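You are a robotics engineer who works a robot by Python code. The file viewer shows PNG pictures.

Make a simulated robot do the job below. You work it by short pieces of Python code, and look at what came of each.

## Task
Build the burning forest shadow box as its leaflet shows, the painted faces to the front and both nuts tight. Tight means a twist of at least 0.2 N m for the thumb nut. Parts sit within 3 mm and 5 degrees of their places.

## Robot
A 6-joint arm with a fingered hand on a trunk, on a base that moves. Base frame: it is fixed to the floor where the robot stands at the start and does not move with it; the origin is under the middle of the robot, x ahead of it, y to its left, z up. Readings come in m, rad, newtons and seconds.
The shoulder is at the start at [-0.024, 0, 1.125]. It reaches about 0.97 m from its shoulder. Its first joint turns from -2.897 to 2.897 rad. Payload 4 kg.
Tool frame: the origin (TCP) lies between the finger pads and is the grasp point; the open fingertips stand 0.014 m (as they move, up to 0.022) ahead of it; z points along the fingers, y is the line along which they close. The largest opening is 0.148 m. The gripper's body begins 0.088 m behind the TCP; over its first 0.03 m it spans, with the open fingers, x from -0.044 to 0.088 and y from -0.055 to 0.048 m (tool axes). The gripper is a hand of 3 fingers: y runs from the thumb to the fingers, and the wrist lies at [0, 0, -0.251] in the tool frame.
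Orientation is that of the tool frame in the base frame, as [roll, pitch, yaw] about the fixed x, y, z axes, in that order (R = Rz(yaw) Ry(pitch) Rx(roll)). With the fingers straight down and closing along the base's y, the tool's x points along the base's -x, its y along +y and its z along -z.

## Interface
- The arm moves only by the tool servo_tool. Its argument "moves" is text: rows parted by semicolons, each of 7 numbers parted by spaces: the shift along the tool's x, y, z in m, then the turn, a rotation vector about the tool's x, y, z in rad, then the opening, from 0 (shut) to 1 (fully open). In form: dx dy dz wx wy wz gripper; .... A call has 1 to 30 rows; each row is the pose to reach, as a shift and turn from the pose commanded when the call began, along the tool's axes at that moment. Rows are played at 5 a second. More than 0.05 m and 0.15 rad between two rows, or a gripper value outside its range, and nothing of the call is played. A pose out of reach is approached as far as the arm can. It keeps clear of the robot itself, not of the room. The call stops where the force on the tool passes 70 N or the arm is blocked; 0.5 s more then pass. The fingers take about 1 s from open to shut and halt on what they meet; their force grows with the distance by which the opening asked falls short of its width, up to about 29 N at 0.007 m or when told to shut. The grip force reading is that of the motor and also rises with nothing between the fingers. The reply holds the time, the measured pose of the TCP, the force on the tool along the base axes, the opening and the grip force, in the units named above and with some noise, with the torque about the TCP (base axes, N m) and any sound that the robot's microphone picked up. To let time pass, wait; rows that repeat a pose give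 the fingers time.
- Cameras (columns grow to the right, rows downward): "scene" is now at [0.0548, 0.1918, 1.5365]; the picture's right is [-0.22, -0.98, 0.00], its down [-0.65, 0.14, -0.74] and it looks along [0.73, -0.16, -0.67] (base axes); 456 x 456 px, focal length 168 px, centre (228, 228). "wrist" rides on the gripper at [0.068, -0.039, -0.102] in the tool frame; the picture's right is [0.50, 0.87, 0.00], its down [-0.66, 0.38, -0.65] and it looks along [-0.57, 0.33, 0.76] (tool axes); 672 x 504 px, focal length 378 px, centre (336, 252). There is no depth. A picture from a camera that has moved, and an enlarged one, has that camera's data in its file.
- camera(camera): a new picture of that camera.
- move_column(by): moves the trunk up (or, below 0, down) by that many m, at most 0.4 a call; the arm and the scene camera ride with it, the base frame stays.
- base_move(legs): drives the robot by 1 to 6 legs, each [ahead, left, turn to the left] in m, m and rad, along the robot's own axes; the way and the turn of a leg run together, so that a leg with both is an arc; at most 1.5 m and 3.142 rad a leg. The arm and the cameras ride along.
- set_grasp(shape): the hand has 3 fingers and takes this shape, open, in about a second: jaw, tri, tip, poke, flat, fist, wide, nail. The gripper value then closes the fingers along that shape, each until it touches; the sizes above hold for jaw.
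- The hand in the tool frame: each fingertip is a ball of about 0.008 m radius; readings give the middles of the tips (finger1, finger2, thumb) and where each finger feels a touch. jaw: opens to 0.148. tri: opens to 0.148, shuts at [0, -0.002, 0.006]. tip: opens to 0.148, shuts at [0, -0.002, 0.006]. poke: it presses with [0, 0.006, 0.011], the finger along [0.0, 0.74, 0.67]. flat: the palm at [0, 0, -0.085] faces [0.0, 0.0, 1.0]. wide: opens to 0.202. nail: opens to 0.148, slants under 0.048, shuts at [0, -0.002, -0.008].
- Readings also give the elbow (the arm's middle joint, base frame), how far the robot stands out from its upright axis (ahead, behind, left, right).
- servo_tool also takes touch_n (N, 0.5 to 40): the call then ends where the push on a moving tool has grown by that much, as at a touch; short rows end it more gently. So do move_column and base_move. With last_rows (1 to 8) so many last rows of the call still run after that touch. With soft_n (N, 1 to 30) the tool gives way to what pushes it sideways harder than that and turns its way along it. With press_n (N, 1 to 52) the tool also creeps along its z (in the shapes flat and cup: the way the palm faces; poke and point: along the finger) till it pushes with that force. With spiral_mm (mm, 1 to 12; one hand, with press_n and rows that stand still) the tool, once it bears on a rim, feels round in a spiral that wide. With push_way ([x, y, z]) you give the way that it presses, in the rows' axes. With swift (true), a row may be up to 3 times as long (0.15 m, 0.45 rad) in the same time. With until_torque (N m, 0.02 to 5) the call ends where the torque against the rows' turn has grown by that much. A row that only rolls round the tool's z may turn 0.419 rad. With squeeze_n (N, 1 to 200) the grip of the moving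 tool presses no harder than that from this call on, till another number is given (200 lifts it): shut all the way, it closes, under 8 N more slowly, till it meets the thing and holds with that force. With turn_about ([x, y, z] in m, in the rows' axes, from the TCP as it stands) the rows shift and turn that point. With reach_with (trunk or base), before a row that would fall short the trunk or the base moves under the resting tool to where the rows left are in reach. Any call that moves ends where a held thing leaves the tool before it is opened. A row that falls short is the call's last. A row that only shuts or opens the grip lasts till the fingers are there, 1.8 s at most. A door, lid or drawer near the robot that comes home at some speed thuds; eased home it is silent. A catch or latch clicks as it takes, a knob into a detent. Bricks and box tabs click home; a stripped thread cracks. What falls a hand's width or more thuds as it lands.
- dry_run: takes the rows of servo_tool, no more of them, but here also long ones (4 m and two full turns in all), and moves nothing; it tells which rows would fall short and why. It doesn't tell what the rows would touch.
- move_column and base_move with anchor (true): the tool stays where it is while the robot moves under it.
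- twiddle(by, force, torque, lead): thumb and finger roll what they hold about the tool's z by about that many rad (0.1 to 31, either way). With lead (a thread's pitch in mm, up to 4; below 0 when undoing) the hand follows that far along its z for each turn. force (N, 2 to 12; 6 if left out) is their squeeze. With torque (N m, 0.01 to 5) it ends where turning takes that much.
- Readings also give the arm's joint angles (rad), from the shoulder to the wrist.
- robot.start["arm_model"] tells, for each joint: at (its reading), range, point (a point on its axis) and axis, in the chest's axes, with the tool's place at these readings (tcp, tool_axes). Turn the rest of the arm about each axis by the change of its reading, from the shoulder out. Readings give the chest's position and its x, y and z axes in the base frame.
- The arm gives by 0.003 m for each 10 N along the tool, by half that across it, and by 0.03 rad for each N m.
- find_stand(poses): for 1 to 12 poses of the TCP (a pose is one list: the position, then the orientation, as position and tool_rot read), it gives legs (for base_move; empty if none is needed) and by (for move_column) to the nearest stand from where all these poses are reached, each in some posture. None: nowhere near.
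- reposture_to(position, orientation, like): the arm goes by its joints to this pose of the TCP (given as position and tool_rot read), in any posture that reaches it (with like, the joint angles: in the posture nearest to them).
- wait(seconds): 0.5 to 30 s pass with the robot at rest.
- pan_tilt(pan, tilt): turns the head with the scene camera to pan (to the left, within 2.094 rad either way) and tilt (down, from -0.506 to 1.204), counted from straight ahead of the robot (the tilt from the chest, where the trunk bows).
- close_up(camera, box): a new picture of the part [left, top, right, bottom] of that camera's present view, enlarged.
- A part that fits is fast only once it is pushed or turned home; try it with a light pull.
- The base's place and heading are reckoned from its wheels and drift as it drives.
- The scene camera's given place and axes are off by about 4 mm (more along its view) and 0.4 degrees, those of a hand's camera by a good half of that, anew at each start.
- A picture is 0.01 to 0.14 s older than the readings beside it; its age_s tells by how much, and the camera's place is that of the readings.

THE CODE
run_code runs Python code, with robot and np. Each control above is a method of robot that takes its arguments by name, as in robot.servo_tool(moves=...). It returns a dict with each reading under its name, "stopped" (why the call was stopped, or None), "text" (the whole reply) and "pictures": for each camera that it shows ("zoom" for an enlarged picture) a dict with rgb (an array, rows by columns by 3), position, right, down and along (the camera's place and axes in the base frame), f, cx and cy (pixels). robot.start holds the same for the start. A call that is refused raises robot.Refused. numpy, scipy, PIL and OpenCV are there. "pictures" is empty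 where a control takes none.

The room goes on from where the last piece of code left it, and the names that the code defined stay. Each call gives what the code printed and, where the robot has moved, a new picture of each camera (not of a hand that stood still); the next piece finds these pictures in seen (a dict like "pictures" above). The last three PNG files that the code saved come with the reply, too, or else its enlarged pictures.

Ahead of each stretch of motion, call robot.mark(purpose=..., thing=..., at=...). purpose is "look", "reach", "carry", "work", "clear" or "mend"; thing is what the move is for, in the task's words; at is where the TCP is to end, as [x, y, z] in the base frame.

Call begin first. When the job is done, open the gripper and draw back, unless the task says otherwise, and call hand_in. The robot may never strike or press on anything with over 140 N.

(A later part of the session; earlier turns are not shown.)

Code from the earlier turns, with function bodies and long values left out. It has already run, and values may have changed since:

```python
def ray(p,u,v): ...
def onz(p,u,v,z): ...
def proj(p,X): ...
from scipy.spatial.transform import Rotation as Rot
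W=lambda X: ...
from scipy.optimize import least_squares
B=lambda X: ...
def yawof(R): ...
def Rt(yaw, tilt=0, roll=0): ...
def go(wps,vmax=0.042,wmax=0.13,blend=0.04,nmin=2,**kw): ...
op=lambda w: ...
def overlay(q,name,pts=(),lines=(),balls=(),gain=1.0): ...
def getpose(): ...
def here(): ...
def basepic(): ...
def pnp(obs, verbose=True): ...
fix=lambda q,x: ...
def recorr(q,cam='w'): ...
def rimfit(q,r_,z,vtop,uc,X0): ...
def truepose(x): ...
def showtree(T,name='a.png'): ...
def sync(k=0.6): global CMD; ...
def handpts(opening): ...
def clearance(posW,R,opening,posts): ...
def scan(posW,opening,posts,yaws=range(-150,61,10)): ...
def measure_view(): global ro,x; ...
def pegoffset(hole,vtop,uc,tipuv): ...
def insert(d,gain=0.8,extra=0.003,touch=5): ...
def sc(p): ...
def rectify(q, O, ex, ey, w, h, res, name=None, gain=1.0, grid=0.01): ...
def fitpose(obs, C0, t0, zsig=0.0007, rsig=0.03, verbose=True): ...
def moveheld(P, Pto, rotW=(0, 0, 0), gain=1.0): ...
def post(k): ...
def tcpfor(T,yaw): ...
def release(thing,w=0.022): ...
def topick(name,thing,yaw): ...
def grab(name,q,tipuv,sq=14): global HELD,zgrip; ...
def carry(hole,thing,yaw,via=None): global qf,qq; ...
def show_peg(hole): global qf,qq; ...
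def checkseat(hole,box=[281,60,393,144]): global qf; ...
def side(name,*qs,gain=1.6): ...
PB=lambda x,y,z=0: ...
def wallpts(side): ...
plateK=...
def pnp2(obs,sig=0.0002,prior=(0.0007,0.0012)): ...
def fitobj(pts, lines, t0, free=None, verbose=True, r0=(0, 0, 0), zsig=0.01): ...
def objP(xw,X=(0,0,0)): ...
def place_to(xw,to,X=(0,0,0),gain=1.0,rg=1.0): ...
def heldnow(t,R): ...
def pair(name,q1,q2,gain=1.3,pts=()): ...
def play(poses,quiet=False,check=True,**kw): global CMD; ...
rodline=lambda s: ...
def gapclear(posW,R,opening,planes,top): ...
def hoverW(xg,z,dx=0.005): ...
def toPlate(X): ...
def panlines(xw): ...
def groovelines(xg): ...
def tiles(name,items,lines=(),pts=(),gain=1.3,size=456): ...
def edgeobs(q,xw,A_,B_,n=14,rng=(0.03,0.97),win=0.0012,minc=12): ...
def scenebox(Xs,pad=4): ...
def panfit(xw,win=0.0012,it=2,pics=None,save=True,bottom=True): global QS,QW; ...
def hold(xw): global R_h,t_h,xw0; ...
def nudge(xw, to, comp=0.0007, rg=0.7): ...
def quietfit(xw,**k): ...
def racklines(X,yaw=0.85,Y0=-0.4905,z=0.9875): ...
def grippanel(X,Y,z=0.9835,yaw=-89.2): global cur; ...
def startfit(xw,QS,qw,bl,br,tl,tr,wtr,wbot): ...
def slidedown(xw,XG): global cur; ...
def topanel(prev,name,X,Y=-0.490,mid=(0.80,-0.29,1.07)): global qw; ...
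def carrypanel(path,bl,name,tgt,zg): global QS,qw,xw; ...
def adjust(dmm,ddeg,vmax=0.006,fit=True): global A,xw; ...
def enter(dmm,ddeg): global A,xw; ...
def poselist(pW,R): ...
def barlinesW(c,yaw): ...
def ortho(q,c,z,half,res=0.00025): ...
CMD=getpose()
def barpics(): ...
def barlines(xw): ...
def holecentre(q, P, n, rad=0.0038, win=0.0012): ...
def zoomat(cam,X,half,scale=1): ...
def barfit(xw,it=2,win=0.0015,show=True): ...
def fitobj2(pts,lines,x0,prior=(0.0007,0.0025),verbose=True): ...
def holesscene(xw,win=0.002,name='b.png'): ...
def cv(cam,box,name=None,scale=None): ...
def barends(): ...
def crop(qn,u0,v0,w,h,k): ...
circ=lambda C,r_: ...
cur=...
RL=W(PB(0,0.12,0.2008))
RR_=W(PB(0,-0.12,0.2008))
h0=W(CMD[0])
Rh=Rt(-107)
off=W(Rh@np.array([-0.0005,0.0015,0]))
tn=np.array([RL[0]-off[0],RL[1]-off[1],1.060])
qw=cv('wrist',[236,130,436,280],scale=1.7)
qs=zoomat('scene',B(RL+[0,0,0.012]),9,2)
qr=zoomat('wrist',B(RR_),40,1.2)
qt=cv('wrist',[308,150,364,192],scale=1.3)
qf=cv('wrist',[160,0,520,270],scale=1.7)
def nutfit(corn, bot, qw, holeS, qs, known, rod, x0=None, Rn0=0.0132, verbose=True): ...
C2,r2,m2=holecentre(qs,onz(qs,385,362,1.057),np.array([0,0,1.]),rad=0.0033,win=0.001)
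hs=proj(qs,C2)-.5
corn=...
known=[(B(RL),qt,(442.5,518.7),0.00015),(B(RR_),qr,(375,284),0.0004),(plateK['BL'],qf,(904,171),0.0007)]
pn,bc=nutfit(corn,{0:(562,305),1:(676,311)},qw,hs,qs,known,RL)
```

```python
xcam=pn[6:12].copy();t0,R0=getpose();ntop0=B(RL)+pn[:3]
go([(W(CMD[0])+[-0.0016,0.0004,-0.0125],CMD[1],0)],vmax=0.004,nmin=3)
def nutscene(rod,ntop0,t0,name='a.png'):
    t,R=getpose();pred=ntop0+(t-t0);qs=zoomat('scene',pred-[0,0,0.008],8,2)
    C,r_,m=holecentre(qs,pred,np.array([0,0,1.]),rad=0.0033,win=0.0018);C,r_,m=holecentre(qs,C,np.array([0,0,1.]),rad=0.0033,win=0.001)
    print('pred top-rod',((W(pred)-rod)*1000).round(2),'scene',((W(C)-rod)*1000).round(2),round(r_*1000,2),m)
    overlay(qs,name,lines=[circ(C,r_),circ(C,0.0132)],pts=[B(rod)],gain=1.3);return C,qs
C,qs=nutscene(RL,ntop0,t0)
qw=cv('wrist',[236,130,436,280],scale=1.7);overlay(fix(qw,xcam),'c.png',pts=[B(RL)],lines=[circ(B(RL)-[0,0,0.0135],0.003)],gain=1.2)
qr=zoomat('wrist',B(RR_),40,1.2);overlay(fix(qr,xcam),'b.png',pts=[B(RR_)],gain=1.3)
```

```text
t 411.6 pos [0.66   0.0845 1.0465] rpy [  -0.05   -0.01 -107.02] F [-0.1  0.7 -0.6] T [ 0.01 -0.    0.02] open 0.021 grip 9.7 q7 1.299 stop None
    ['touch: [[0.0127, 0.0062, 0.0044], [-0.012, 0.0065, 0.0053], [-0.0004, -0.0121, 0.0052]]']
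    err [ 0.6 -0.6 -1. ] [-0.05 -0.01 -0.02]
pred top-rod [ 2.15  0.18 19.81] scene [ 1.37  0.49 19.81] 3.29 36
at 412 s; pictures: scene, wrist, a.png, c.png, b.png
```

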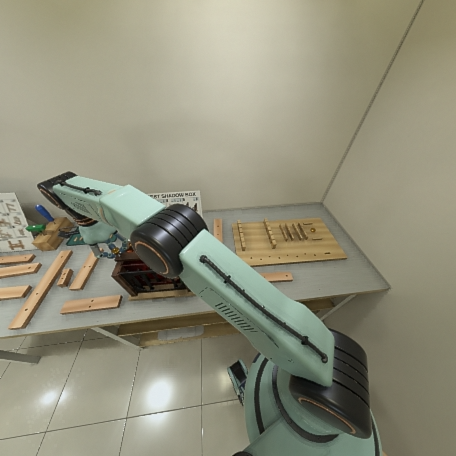

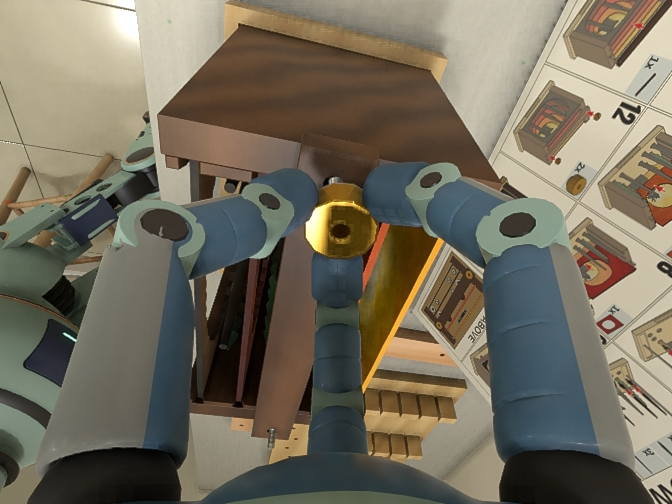

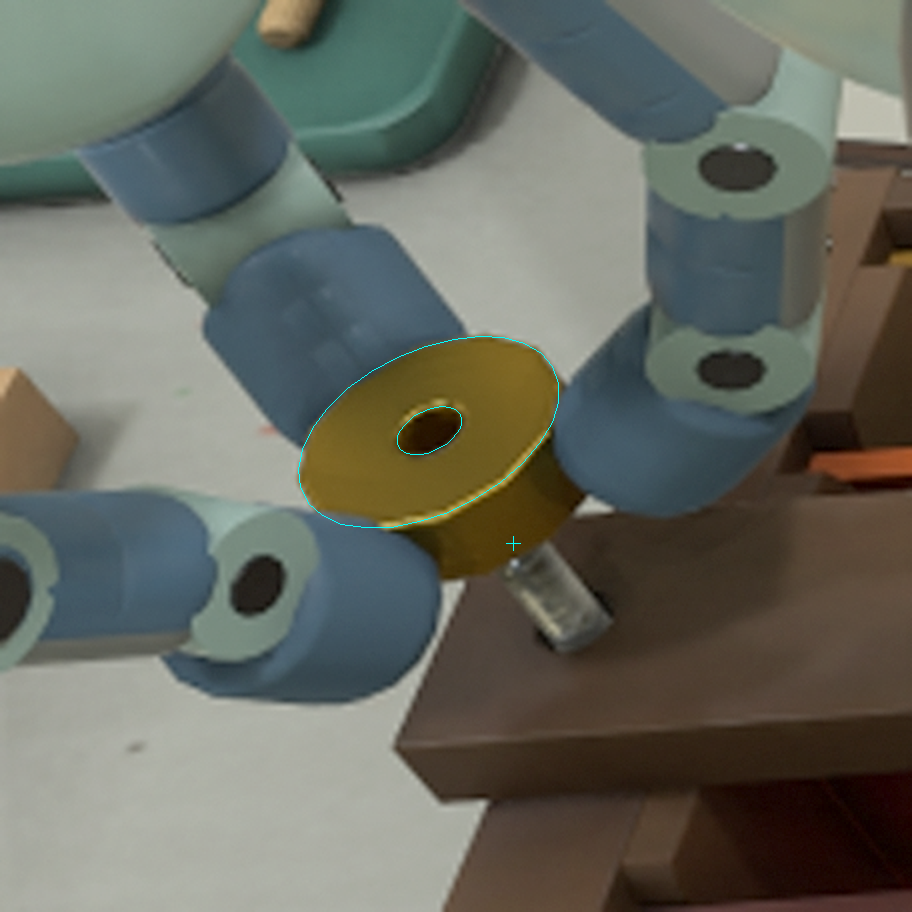

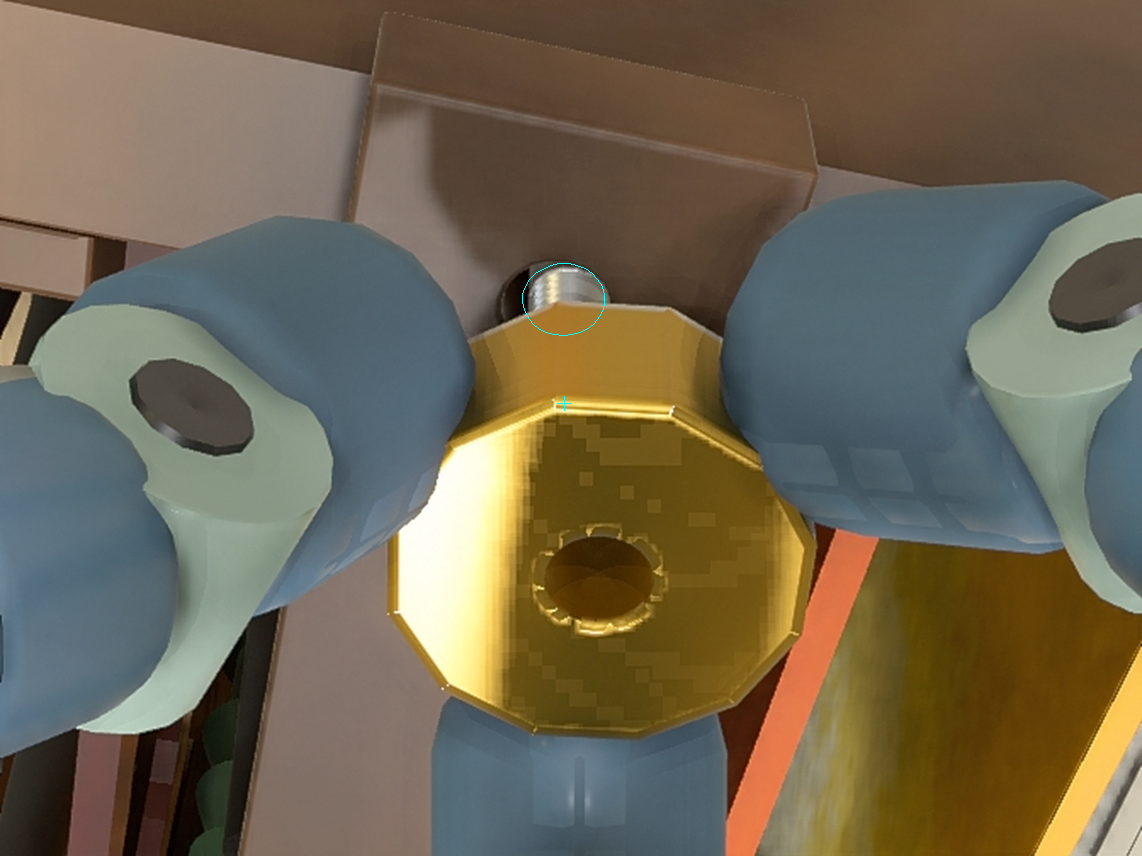

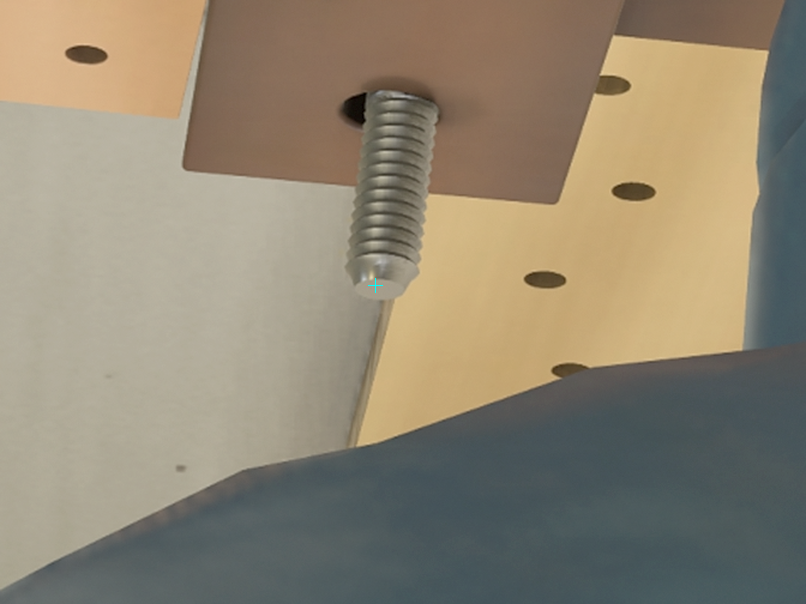

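```python
t0,R0=getpose();ntop0=B(RL+[0.0017,0.0003,0.0198])
go([(W(CMD[0])+[-0.0016,-0.0002,-0.002],CMD[1],0)],vmax=0.0015,nmin=2)
C,qs=nutscene(RL,ntop0,t0)
qw=cv('wrist',[236,130,436,280],scale=1.7);overlay(fix(qw,xcam),'c.png',pts=[B(RL)],lines=[circ(B(RL)-[0,0,0.0135],0.003)],gain=1.2)
```

```text
t 412.5 pos [0.6585 0.0848 1.0452] rpy [  -0.06    0.   -107.05] F [ 0.1 -0.4 -0.4] T [-0.01  0.02 -0.03] open 0.021 grip 9.8 q7 1.302 stop None
    ['touch: [[0.0133, 0.0062, 0.0044], [-0.0112, 0.0071, 0.0042], [-0.0002, -0.0105, 0.006]]']
    err [ 0.7 -0.  -0.3] [-0.06  0.   -0.05]
pred top-rod [ 0.14  0.64 18.46] scene [-0.28  0.59 18.46] 3.28 36
at 413 s; pictures: scene, wrist, a.png, c.png
```

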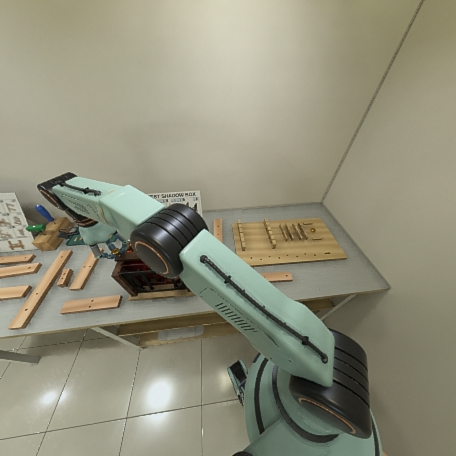

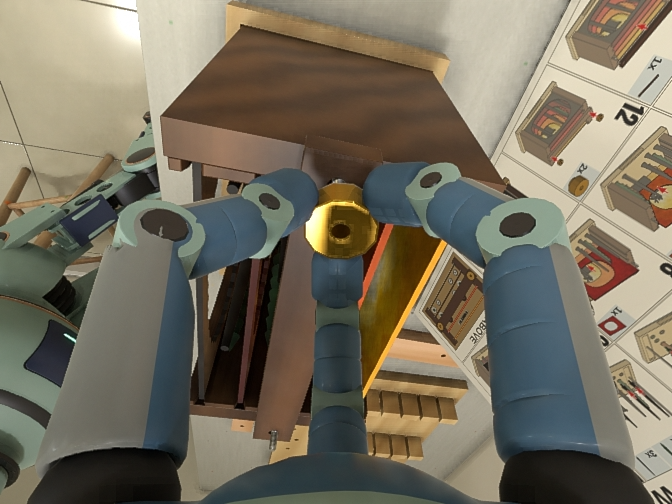

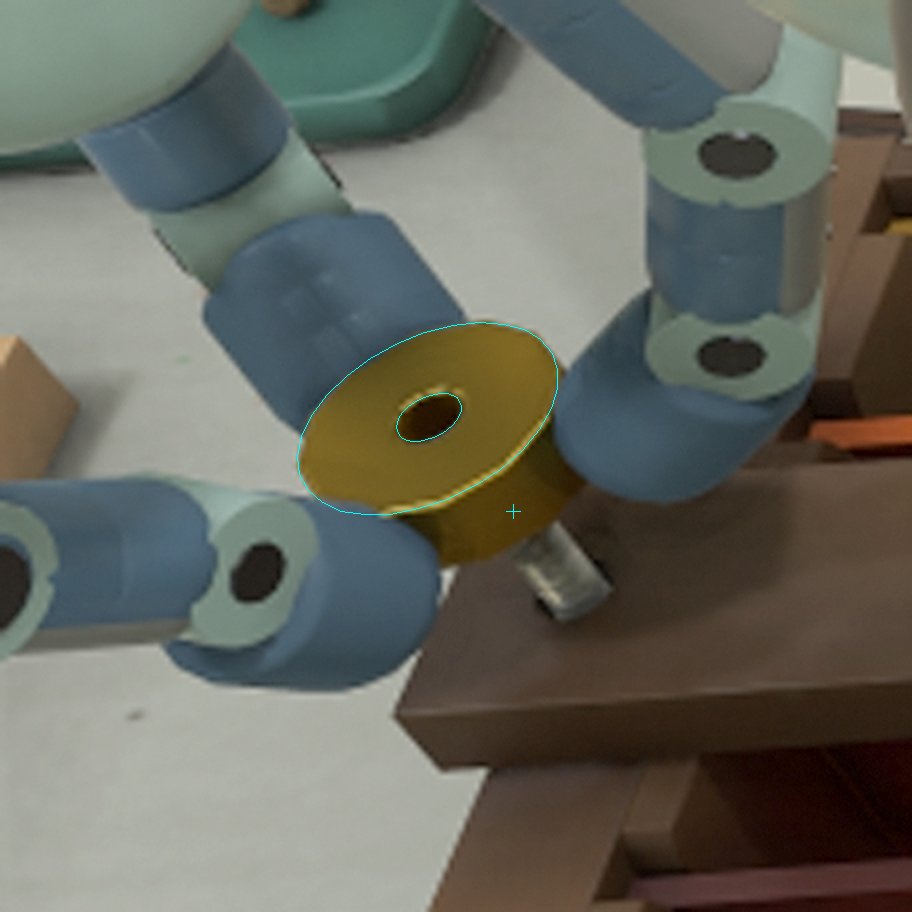

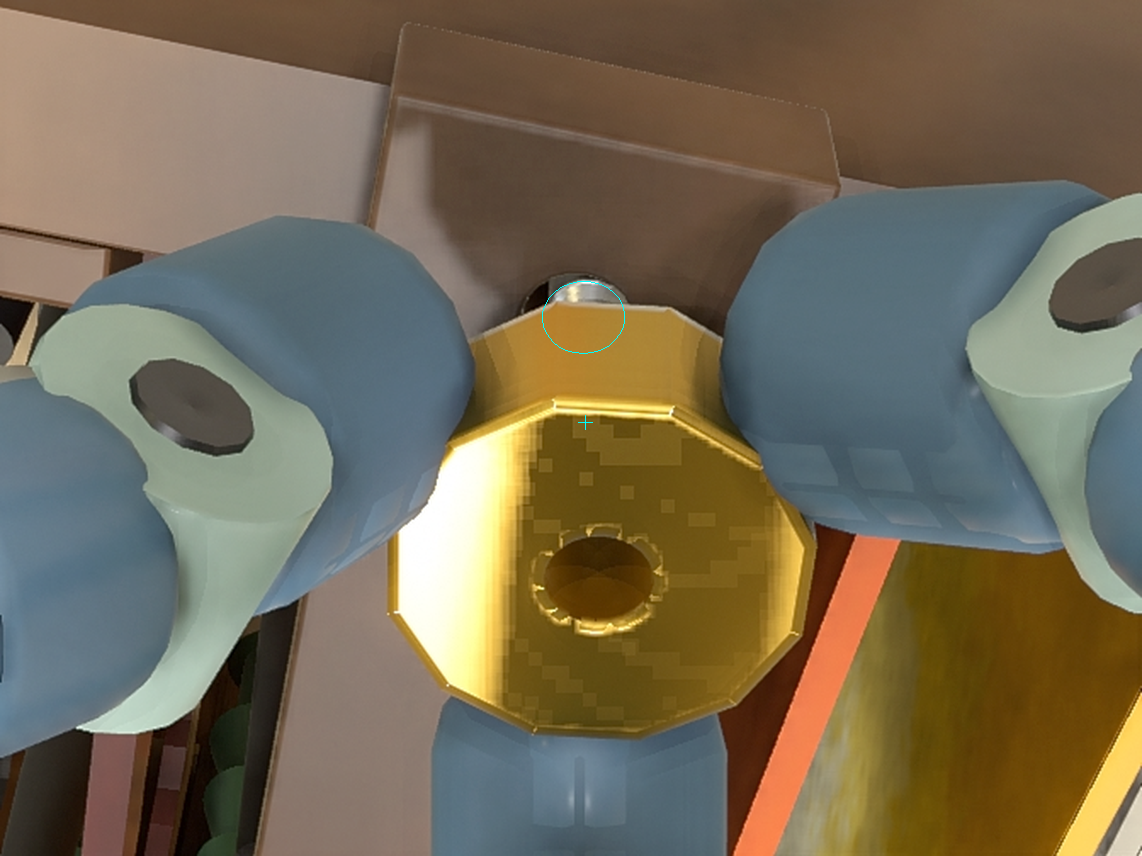

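```python
t0,R0=getpose();ntop0=B(RL+[-0.0001,0.0005,0.0185])
c0=W(CMD[0])+[0,-0.0003,0]
play([(B(c0-[0,0,0.001*k]),CMD[1],0) for k in range(1,11)],touch_n=2.5,check=False)
C,qs=nutscene(RL,ntop0,t0)
print(cur['text'])
qw=cv('wrist',[236,130,436,280],scale=1.7);overlay(fix(qw,xcam),'c.png',pts=[B(RL)],gain=1.2)
```

```text
t 414.8 pos [0.6581 0.085  1.0348] rpy [   0.03   -0.02 -107.02] F [-0.1  0.4 -1.2] T [ 0.01  0.01 -0.05] open 0.021 grip 11.0 q7 1.304 stop None
    ['touch: [[0.0117, 0.0059, 0.0054], [-0.0128, 0.0066, 0.0057], [0.0, -0.0118, 0.0055]]']
    err [ 0.4  0.4 -0.7] [ 0.03 -0.02 -0.02]
pred top-rod [-0.44  0.66  8.14] scene [-0.47  0.39  8.14] 3.29 36
clock: 414.8
position: [0.6154, 0.2523, 1.0355]
tool_rot: [-3.141, 0.0, 1.536]
wrist_force: [-0.2, 0.4, -1.2]
wrist_torque: [0.01, 0.01, -0.05]
opening: 0.021
grip_force: 11.0
shape: tip
fingertips: [[0.0159, 0.0096, 0.0052], [-0.0171, 0.0105, 0.0044], [-0.0006, -0.0161, 0.0065]]
touch: [[0.0117, 0.0059, 0.0054], [-0.0128, 0.0066, 0.0057], [0.0, -0.0118, 0.0055]]
joint angles: [-0.606, 0.859, 0.0, 0.771, -0.077, 1.403, 1.304]
elbow: [0.5078, -0.079, 1.3059]
joints allow a turn about the tool's z of: [1.571, -4.189]
trunk travel left (down, up): [-0.275, 0.042]
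robot x, y, heading: [0.4095, -0.3706, 0.656]
stands out: [0.601, 0.278, 0.481, 0.26]
chest position: [0.3688, -0.4056, 1.1295]
chest axes: [[0.7867, 0.603, -0.1323], [-0.6083, 0.7937, 0.0], [0.105, 0.0805, 0.9912]]
head pan, tilt: [-0.471, 0.801]
stops so far: 1
at 415 s; pictures: scene, wrist, a.png, c.png
```

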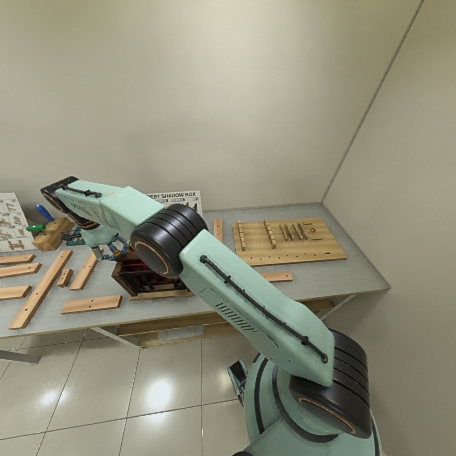

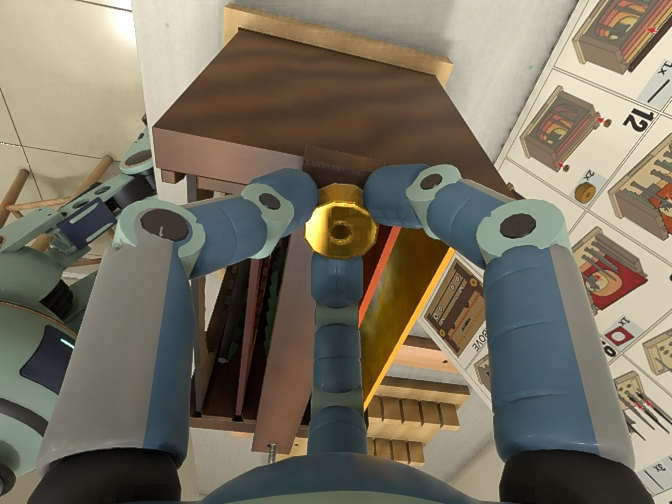

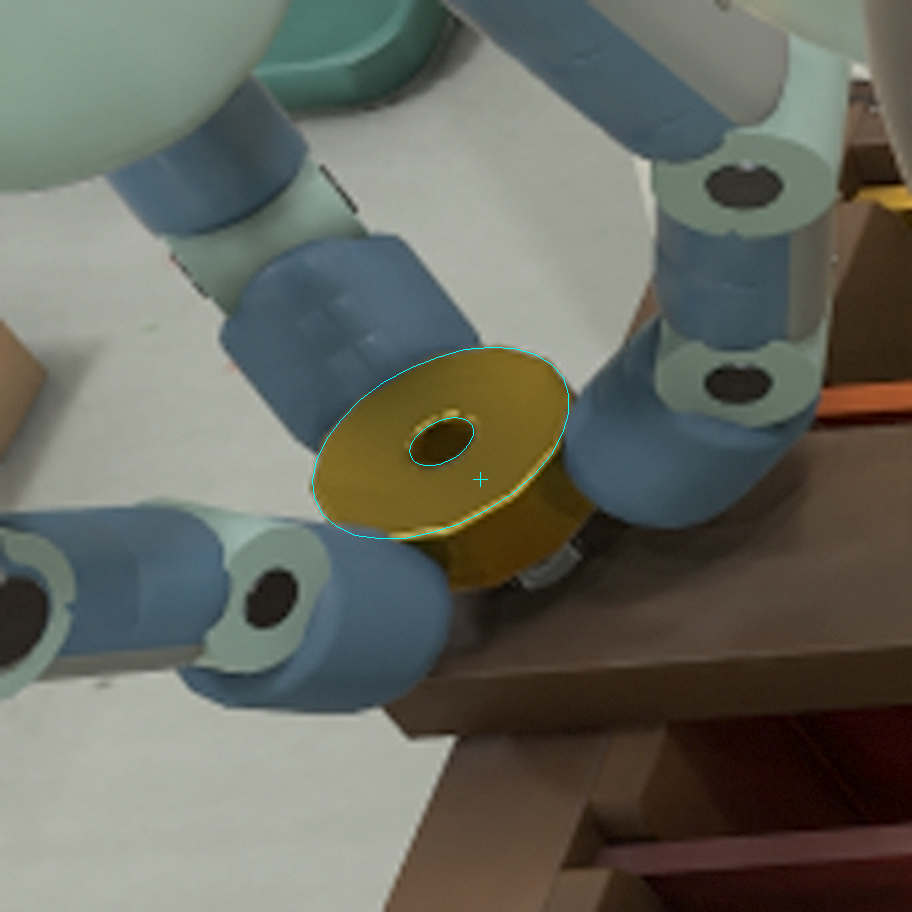

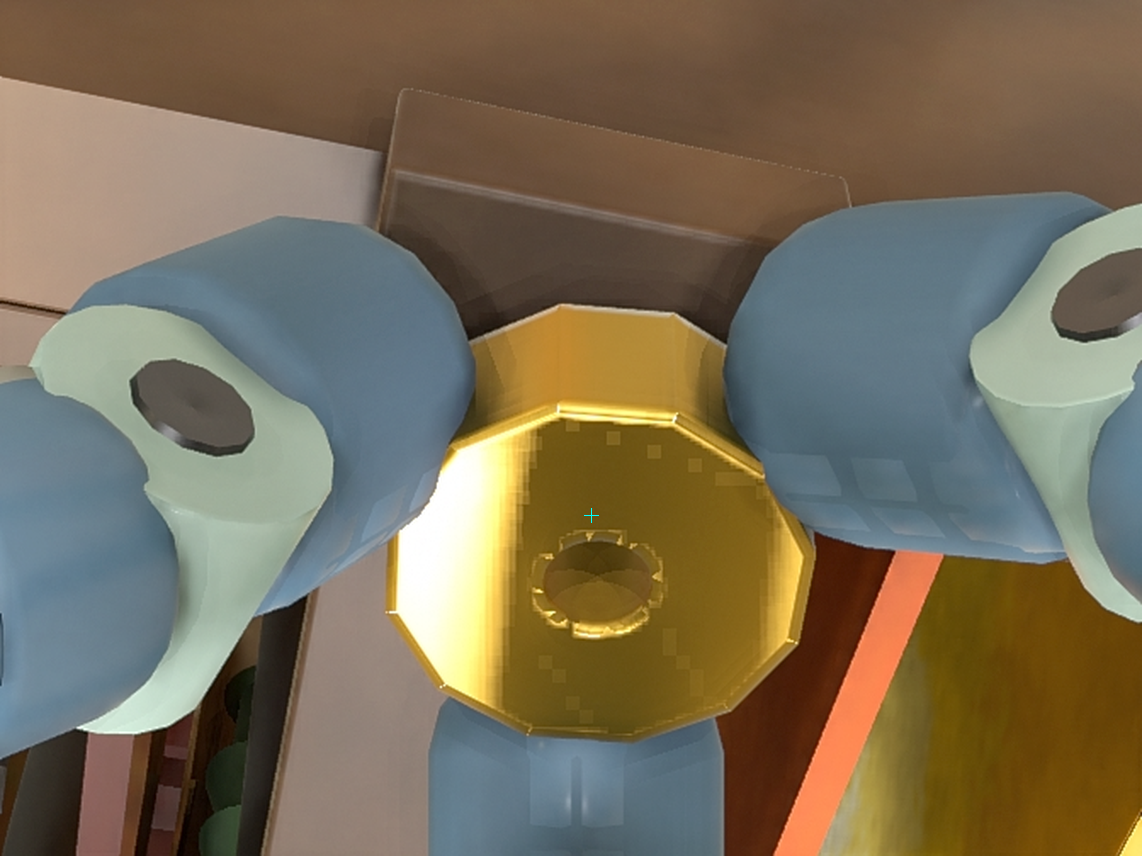

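```python
t0,R0=getpose();ntop0=B(RL+[-0.0004,0.0004,0.0081])
c0=W(CMD[0])+[0.0001,-0.0001,0]
play([(B(c0-[0,0,0.0008*k]),CMD[1],0) for k in range(1,12)],touch_n=2.5,check=False)
C,qs=nutscene(RL,ntop0,t0)
print(cur['text'])
qw=cv('wrist',[236,130,436,280],scale=1.7);overlay(fix(qw,xcam),'c.png',pts=[B(RL)],gain=1.2)
```

```text
t 416.0 pos [0.6576 0.0842 1.0328] rpy [  -0.02   -0.18 -106.89] F [-0.9 -1.8 -2.8] T [-0.02 -0.01  0.03] open 0.0207 grip 9.8 q7 1.302 stop stopped in row 4: the force on the tool changed by as much as was asked; the commanded pose now lies on the row's line, as far along as the tool got
    ['touch: [[0.0133, 0.0065, 0.005], [-0.0118, 0.0068, 0.0063], [0.0, -0.0106, 0.0059]]', "stopped in row 4: the force on the tool changed by as much as was asked; the commanded pose now lies on the row's line, as far along as the tool got"]
    err [0. 0. 0.] [0. 0. 0.]
pred top-rod [-0.92 -0.38  6.06] scene [-0.29 -0.03  6.06] 3.25 36
clock: 416.0
position: [0.6142, 0.2529, 1.0341]
tool_rot: [-3.141, 0.002, 1.536]
wrist_force: [-0.4, -2.0, -2.8]
wrist_torque: [-0.02, -0.02, 0.03]
opening: 0.0207
grip_force: 9.8
shape: tip
fingertips: [[0.0159, 0.0096, 0.0052], [-0.0173, 0.0095, 0.0052], [-0.0006, -0.0161, 0.0065]]
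touch: [[0.0133, 0.0065, 0.005], [-0.0118, 0.0068, 0.0063], [0.0, -0.0106, 0.0059]]
joint angles: [-0.606, 0.859, 0.0, 0.777, -0.077, 1.4, 1.302]
elbow: [0.5078, -0.079, 1.3059]
joints allow a turn about the tool's z of: [1.571, -4.189]
trunk travel left (down, up): [-0.275, 0.042]
robot x, y, heading: [0.4095, -0.3706, 0.656]
stands out: [0.601, 0.278, 0.481, 0.26]
chest position: [0.3689, -0.4057, 1.1295]
chest axes: [[0.7867, 0.6029, -0.1323], [-0.6083, 0.7937, 0.0001], [0.1051, 0.0804, 0.9912]]
head pan, tilt: [-0.471, 0.801]
stops so far: 1
stopped in row 4: the force on the tool changed by as much as was asked; the commanded pose now lies on the row's line, as far along as the tool got
at 416 s; pictures: scene, wrist, a.png, c.png
```

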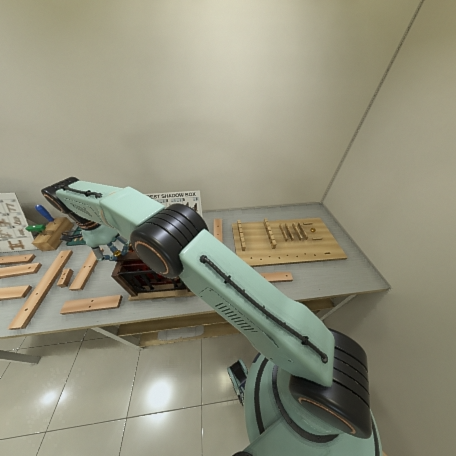

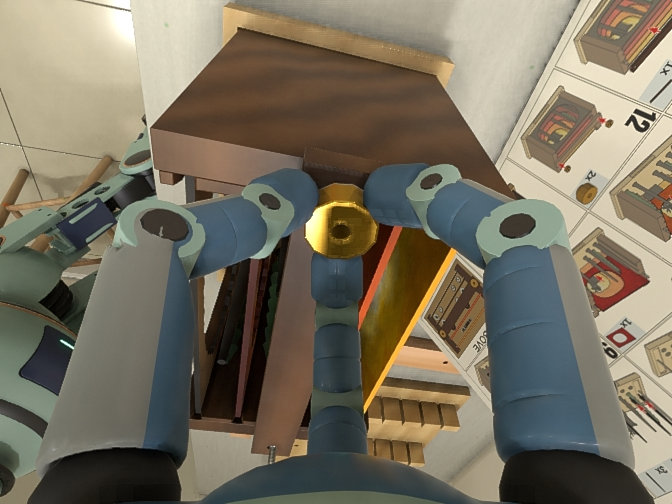

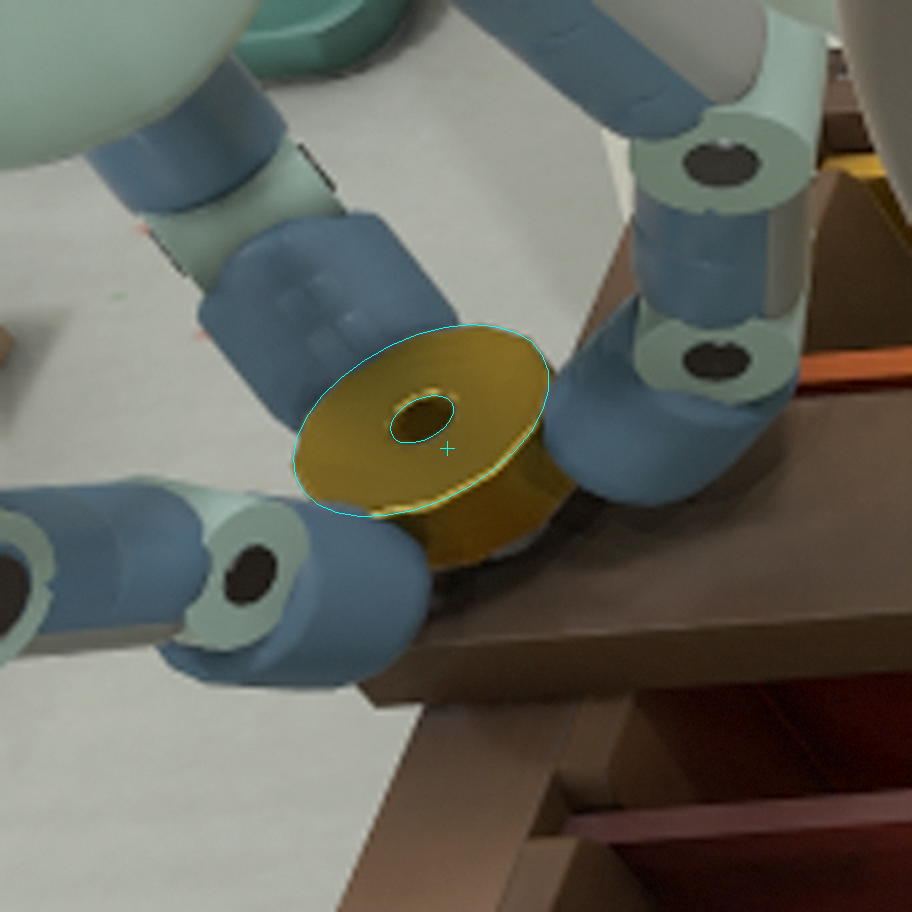

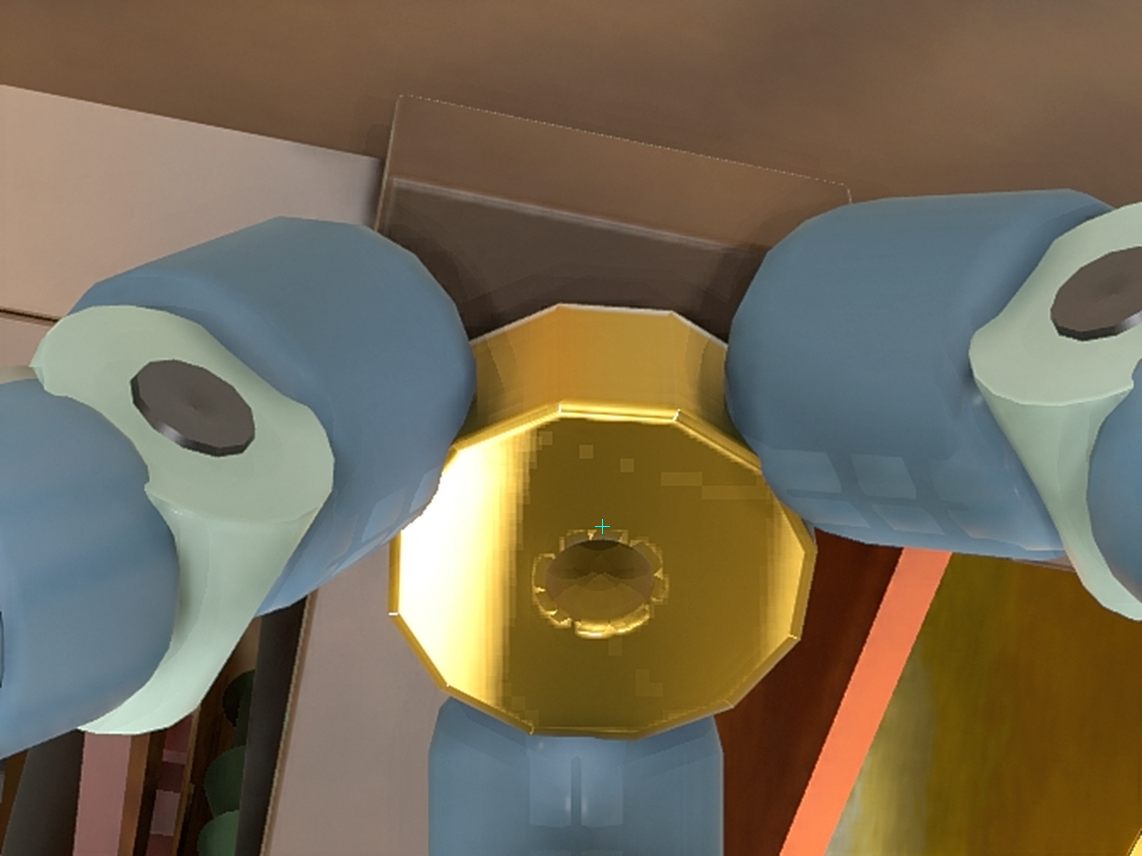

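```python
robot.mark(purpose='work',thing='thumb nut',at=list(B([RL[0],RL[1],1.029])))
t0,R0=getpose();ntop0=B(RL+[0,0,0.0061])
cur=robot.twiddle(by=6.3,force=8,torque=0.3,lead=1.0)
print(cur['text']);print(here(),yawof(getpose()[1]))
qs=zoomat('scene',B(RL),8,2);overlay(qs,'a.png',lines=[circ(B(RL+[0,0,0.0061]),0.0132)],gain=1.3)
qw=cv('wrist',[236,130,436,280],scale=1.7);overlay(qw,'c.png',gain=1.2)
```

```text
clock: 442.6
position: [0.6155, 0.2521, 1.032]
tool_rot: [-3.138, 0.01, 1.514]
wrist_force: [0.3, 0.3, -0.2]
mean force: [-0.02, -0.02, -0.35]
wrist_torque: [-0.03, -0.06, -0.01]
opening: 0.0287
grip_force: 0.0
shape: tip
fingertips: [[0.0206, 0.0108, 0.0062], [-0.019, 0.0115, 0.0062], [-0.0003, -0.0234, 0.0058]]
joint angles: [-0.602, 0.871, 0.0, 0.756, -0.075, 1.417, 1.323]
elbow: [0.5078, -0.0778, 1.3033]
trunk travel left (down, up): [-0.275, 0.042]
robot x, y, heading: [0.4095, -0.3706, 0.656]
stands out: [0.605, 0.278, 0.48, 0.26]
chest position: [0.3688, -0.4056, 1.1295]
chest axes: [[0.7867, 0.603, -0.1322], [-0.6083, 0.7937, 0.0], [0.1049, 0.0804, 0.9912]]
head pan, tilt: [-0.471, 0.801]
stops so far: 1
fingers rolled: 6.301
strokes: 3
[0.6595 0.0834 1.0318] [  -0.2068   -0.6187 -108.3699]
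at 443 s; pictures: scene, wrist, a.png, c.png
```

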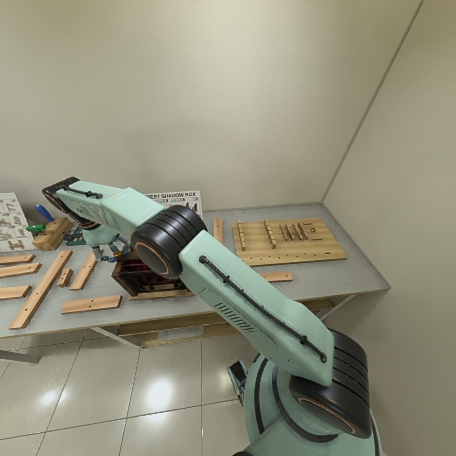

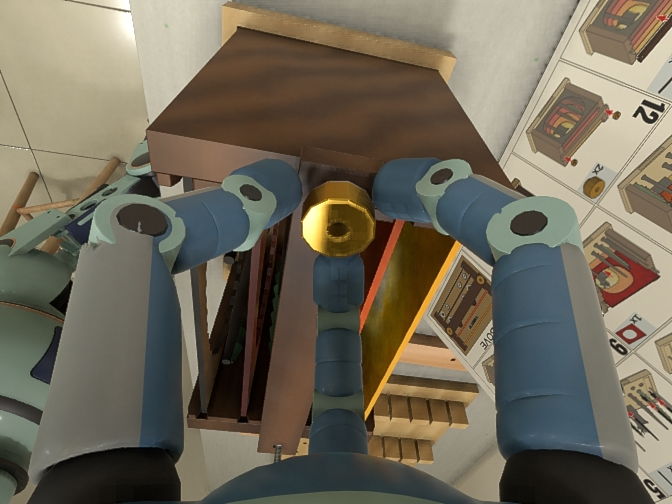

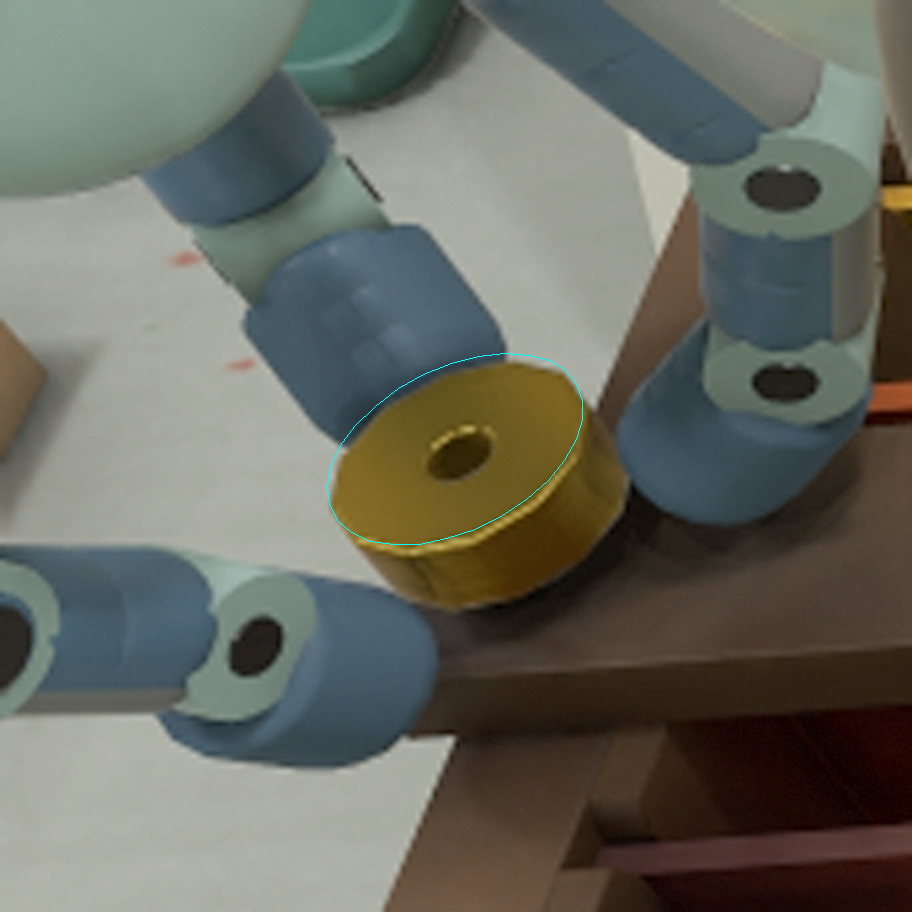

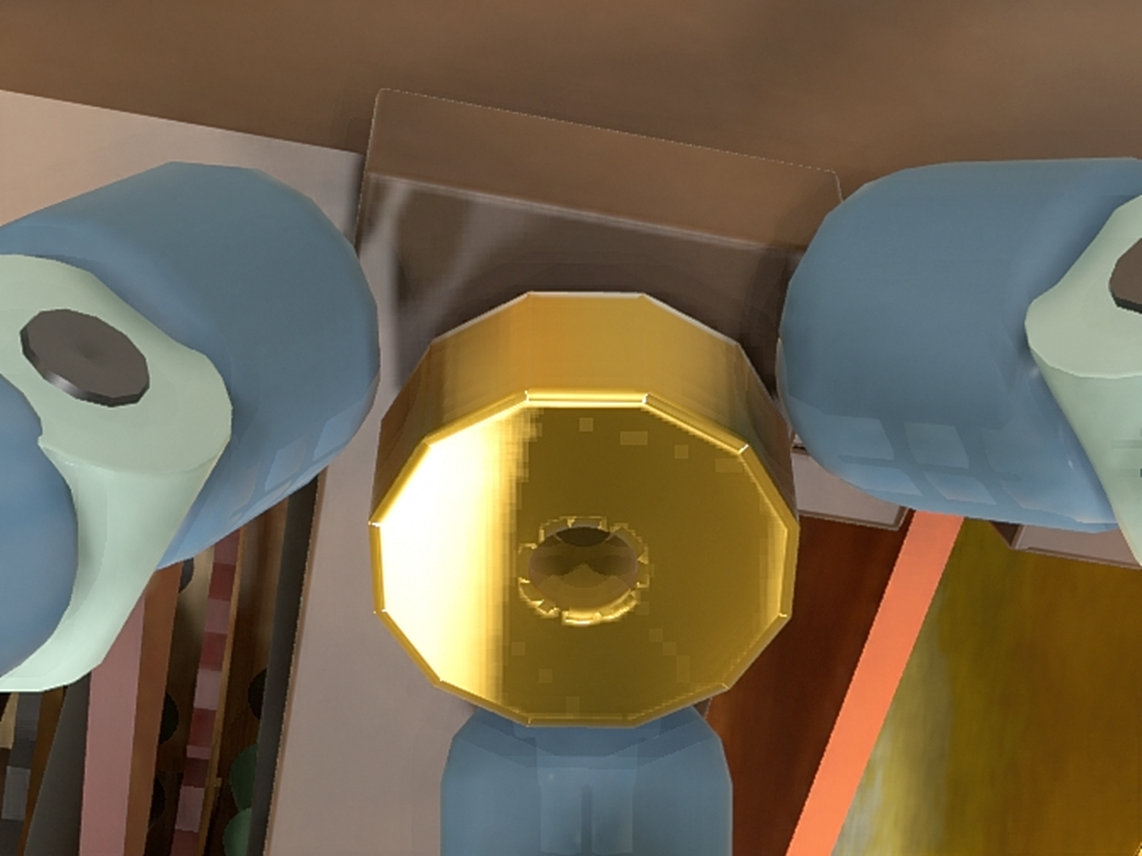

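```python
def nutheight(rod,name='a.png',z0=0.004):
    qs=zoomat('scene',B(rod),8,2);C=B(rod+[0,0,z0])
    for w in(0.002,0.001): C,r_,m=holecentre(qs,C,np.array([0,0,1.]),rad=0.0033,win=w)
    o,d=ray(qs,*proj(qs,C));s=(B(rod)-o)[:2]@d[:2]/(d[:2]@d[:2]);P=o+d*s
    print('nut top - rod tip',((W(P)-rod)*1000).round(2),m);overlay(qs,name,lines=[circ(P,0.0132)],gain=1.3);return P
nutheight(RL,z0=0.005)
cur=robot.twiddle(by=31,force=8,torque=0.3,lead=1.0)
print(cur['text']);print(here(),yawof(getpose()[1]))
nutheight(RL,z0=0.0015)
qw=cv('wrist',[236,130,436,280],scale=1.7);overlay(qw,'c.png',gain=1.2)
```

```text
nut top - rod tip [-0.16  0.17  4.82] 36
clock: 495.8
position: [0.6153, 0.2527, 1.0284]
tool_rot: [-3.129, 0.008, -2.858]
wrist_force: [-0.4, 0.7, 0.6]
mean force: [0.19, 1.01, 1.02]
wrist_torque: [0.12, 0.06, 0.05]
opening: 0.023
grip_force: 8.3
shape: tip
fingertips: [[0.0191, 0.0116, 0.0071], [-0.0185, 0.0101, 0.0068], [-0.0001, -0.0189, 0.0063]]
touch: [[0.0155, 0.0138, 0.0164], [-0.0159, 0.014, 0.0159], [0.0008, -0.0152, 0.0063]]
joint angles: [-0.609, 0.869, 0.0, 0.771, -0.093, 1.398, -0.579]
elbow: [0.5073, -0.0724, 1.3031]
trunk travel left (down, up): [-0.275, 0.042]
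robot x, y, heading: [0.4095, -0.3706, 0.656]
stands out: [0.604, 0.278, 0.431, 0.26]
chest position: [0.3688, -0.4056, 1.1295]
chest axes: [[0.7867, 0.603, -0.1322], [-0.6083, 0.7937, 0.0], [0.1049, 0.0804, 0.9912]]
head pan, tilt: [-0.471, 0.801]
stops so far: 1
fingers rolled: 13.788
strokes: 5
stopped: the grip shut on nothing
[0.6596 0.0846 1.0283] [-0.7274 -0.612   1.2418]
nut top - rod tip [-0.09  0.1   2.67] 36
at 498 s; pictures: scene, wrist, a.png, c.png
```

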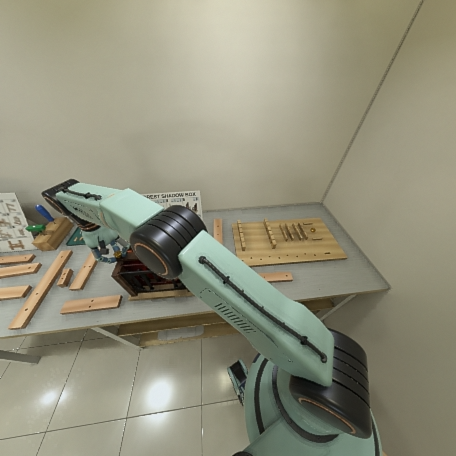

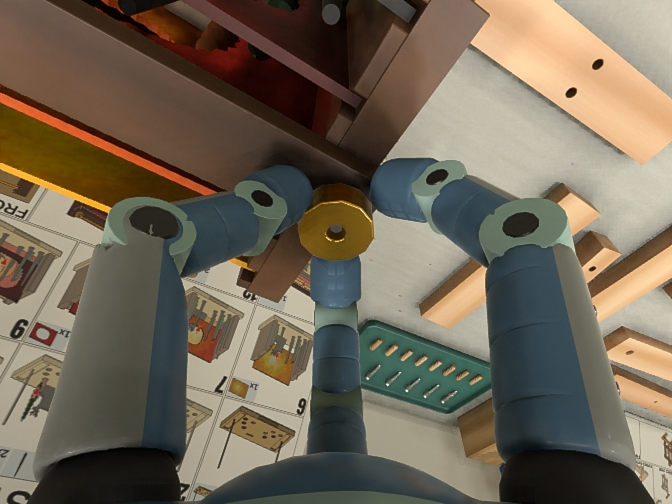

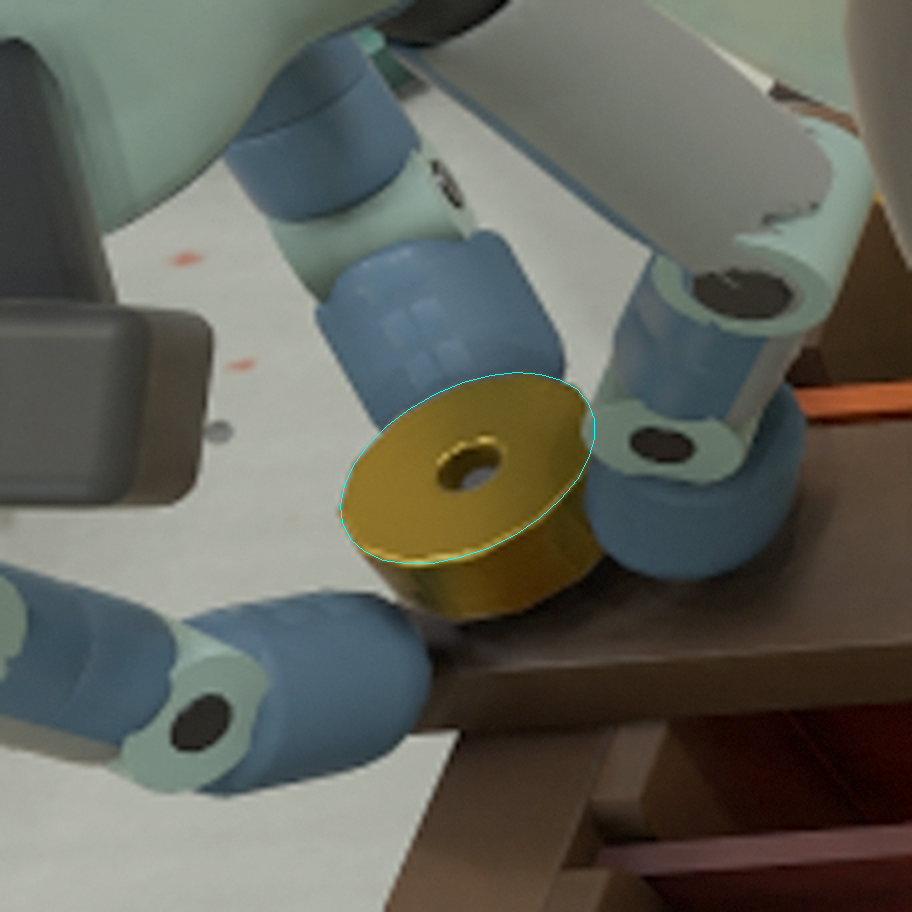

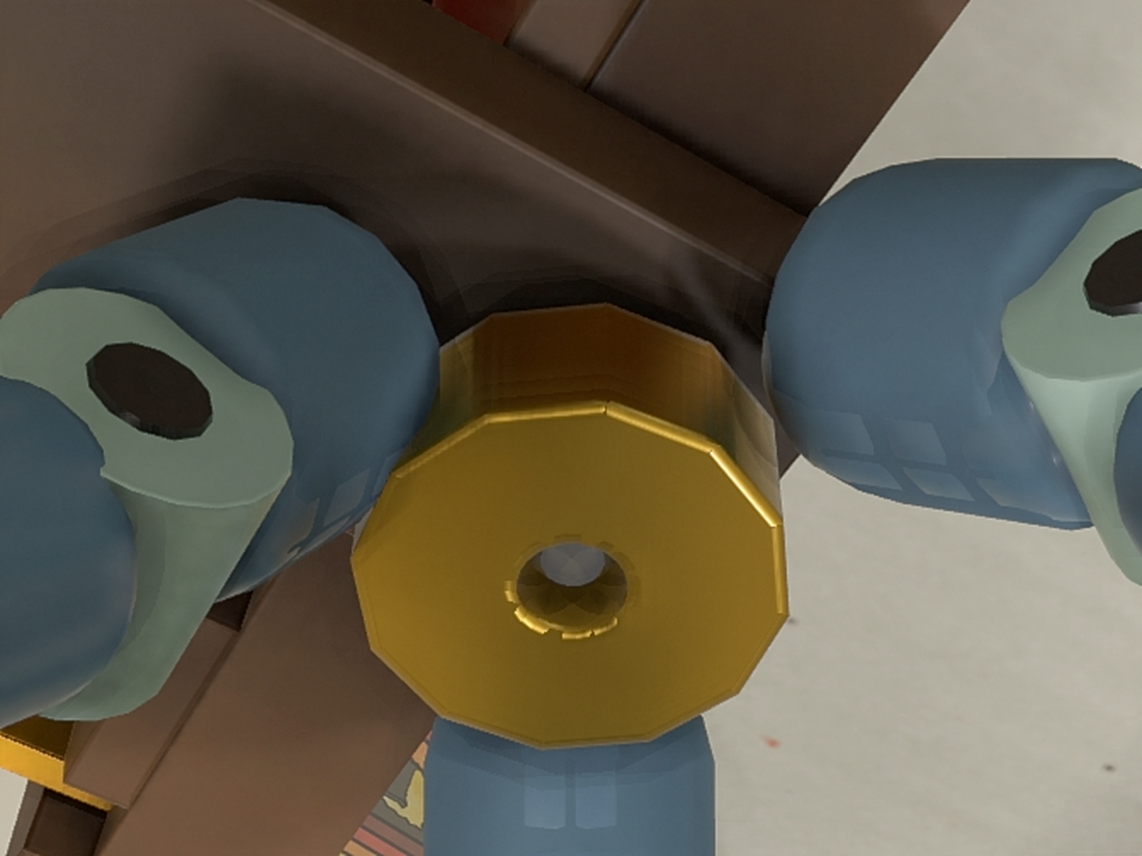

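```python
CMD=getpose();G=0
robot.mark(purpose='mend',thing='thumb nut',at=list(B([0.6592,0.0843,1.031])))
play([(B([0.6594,0.0844,1.0300]),Rt(1.2),op(0.032)),(B([0.6594,0.0844,1.0312]),Rt(1.2),op(0.032)),(B([0.6594,0.0844,1.0312]),Rt(1.2),op(0.032))])
print(cur['fingertips'],cur.get('touch'))
def nutintool(name='c.png'):
    q=cv('wrist',[266,160,406,265],scale=1.6);t,R=getpose()
    C=onz(q,*proj(q,t+R@np.array([0,0,0.002])),t[2]-0.002);return q
q=nutintool();overlay(q,'c.png',pts=[getpose()[0]-[0,0,0.0023]],gain=1.2)
```

```text
t 499.0 pos [0.6584 0.0848 1.0322] rpy [-0.08 -0.12  1.26] F [0.1 0.5 0.3] T [ 0.02 -0.01 -0.03] open 0.0325 grip 0.1 q7 -0.585 stop None
    err [-1.   0.4  1. ] [-0.08 -0.12  0.06]
[[0.021, 0.0123, 0.0067], [-0.0211, 0.0119, 0.0058], [0.0003, -0.0258, 0.0053]] None
at 499 s; pictures: scene, wrist, c.png
```

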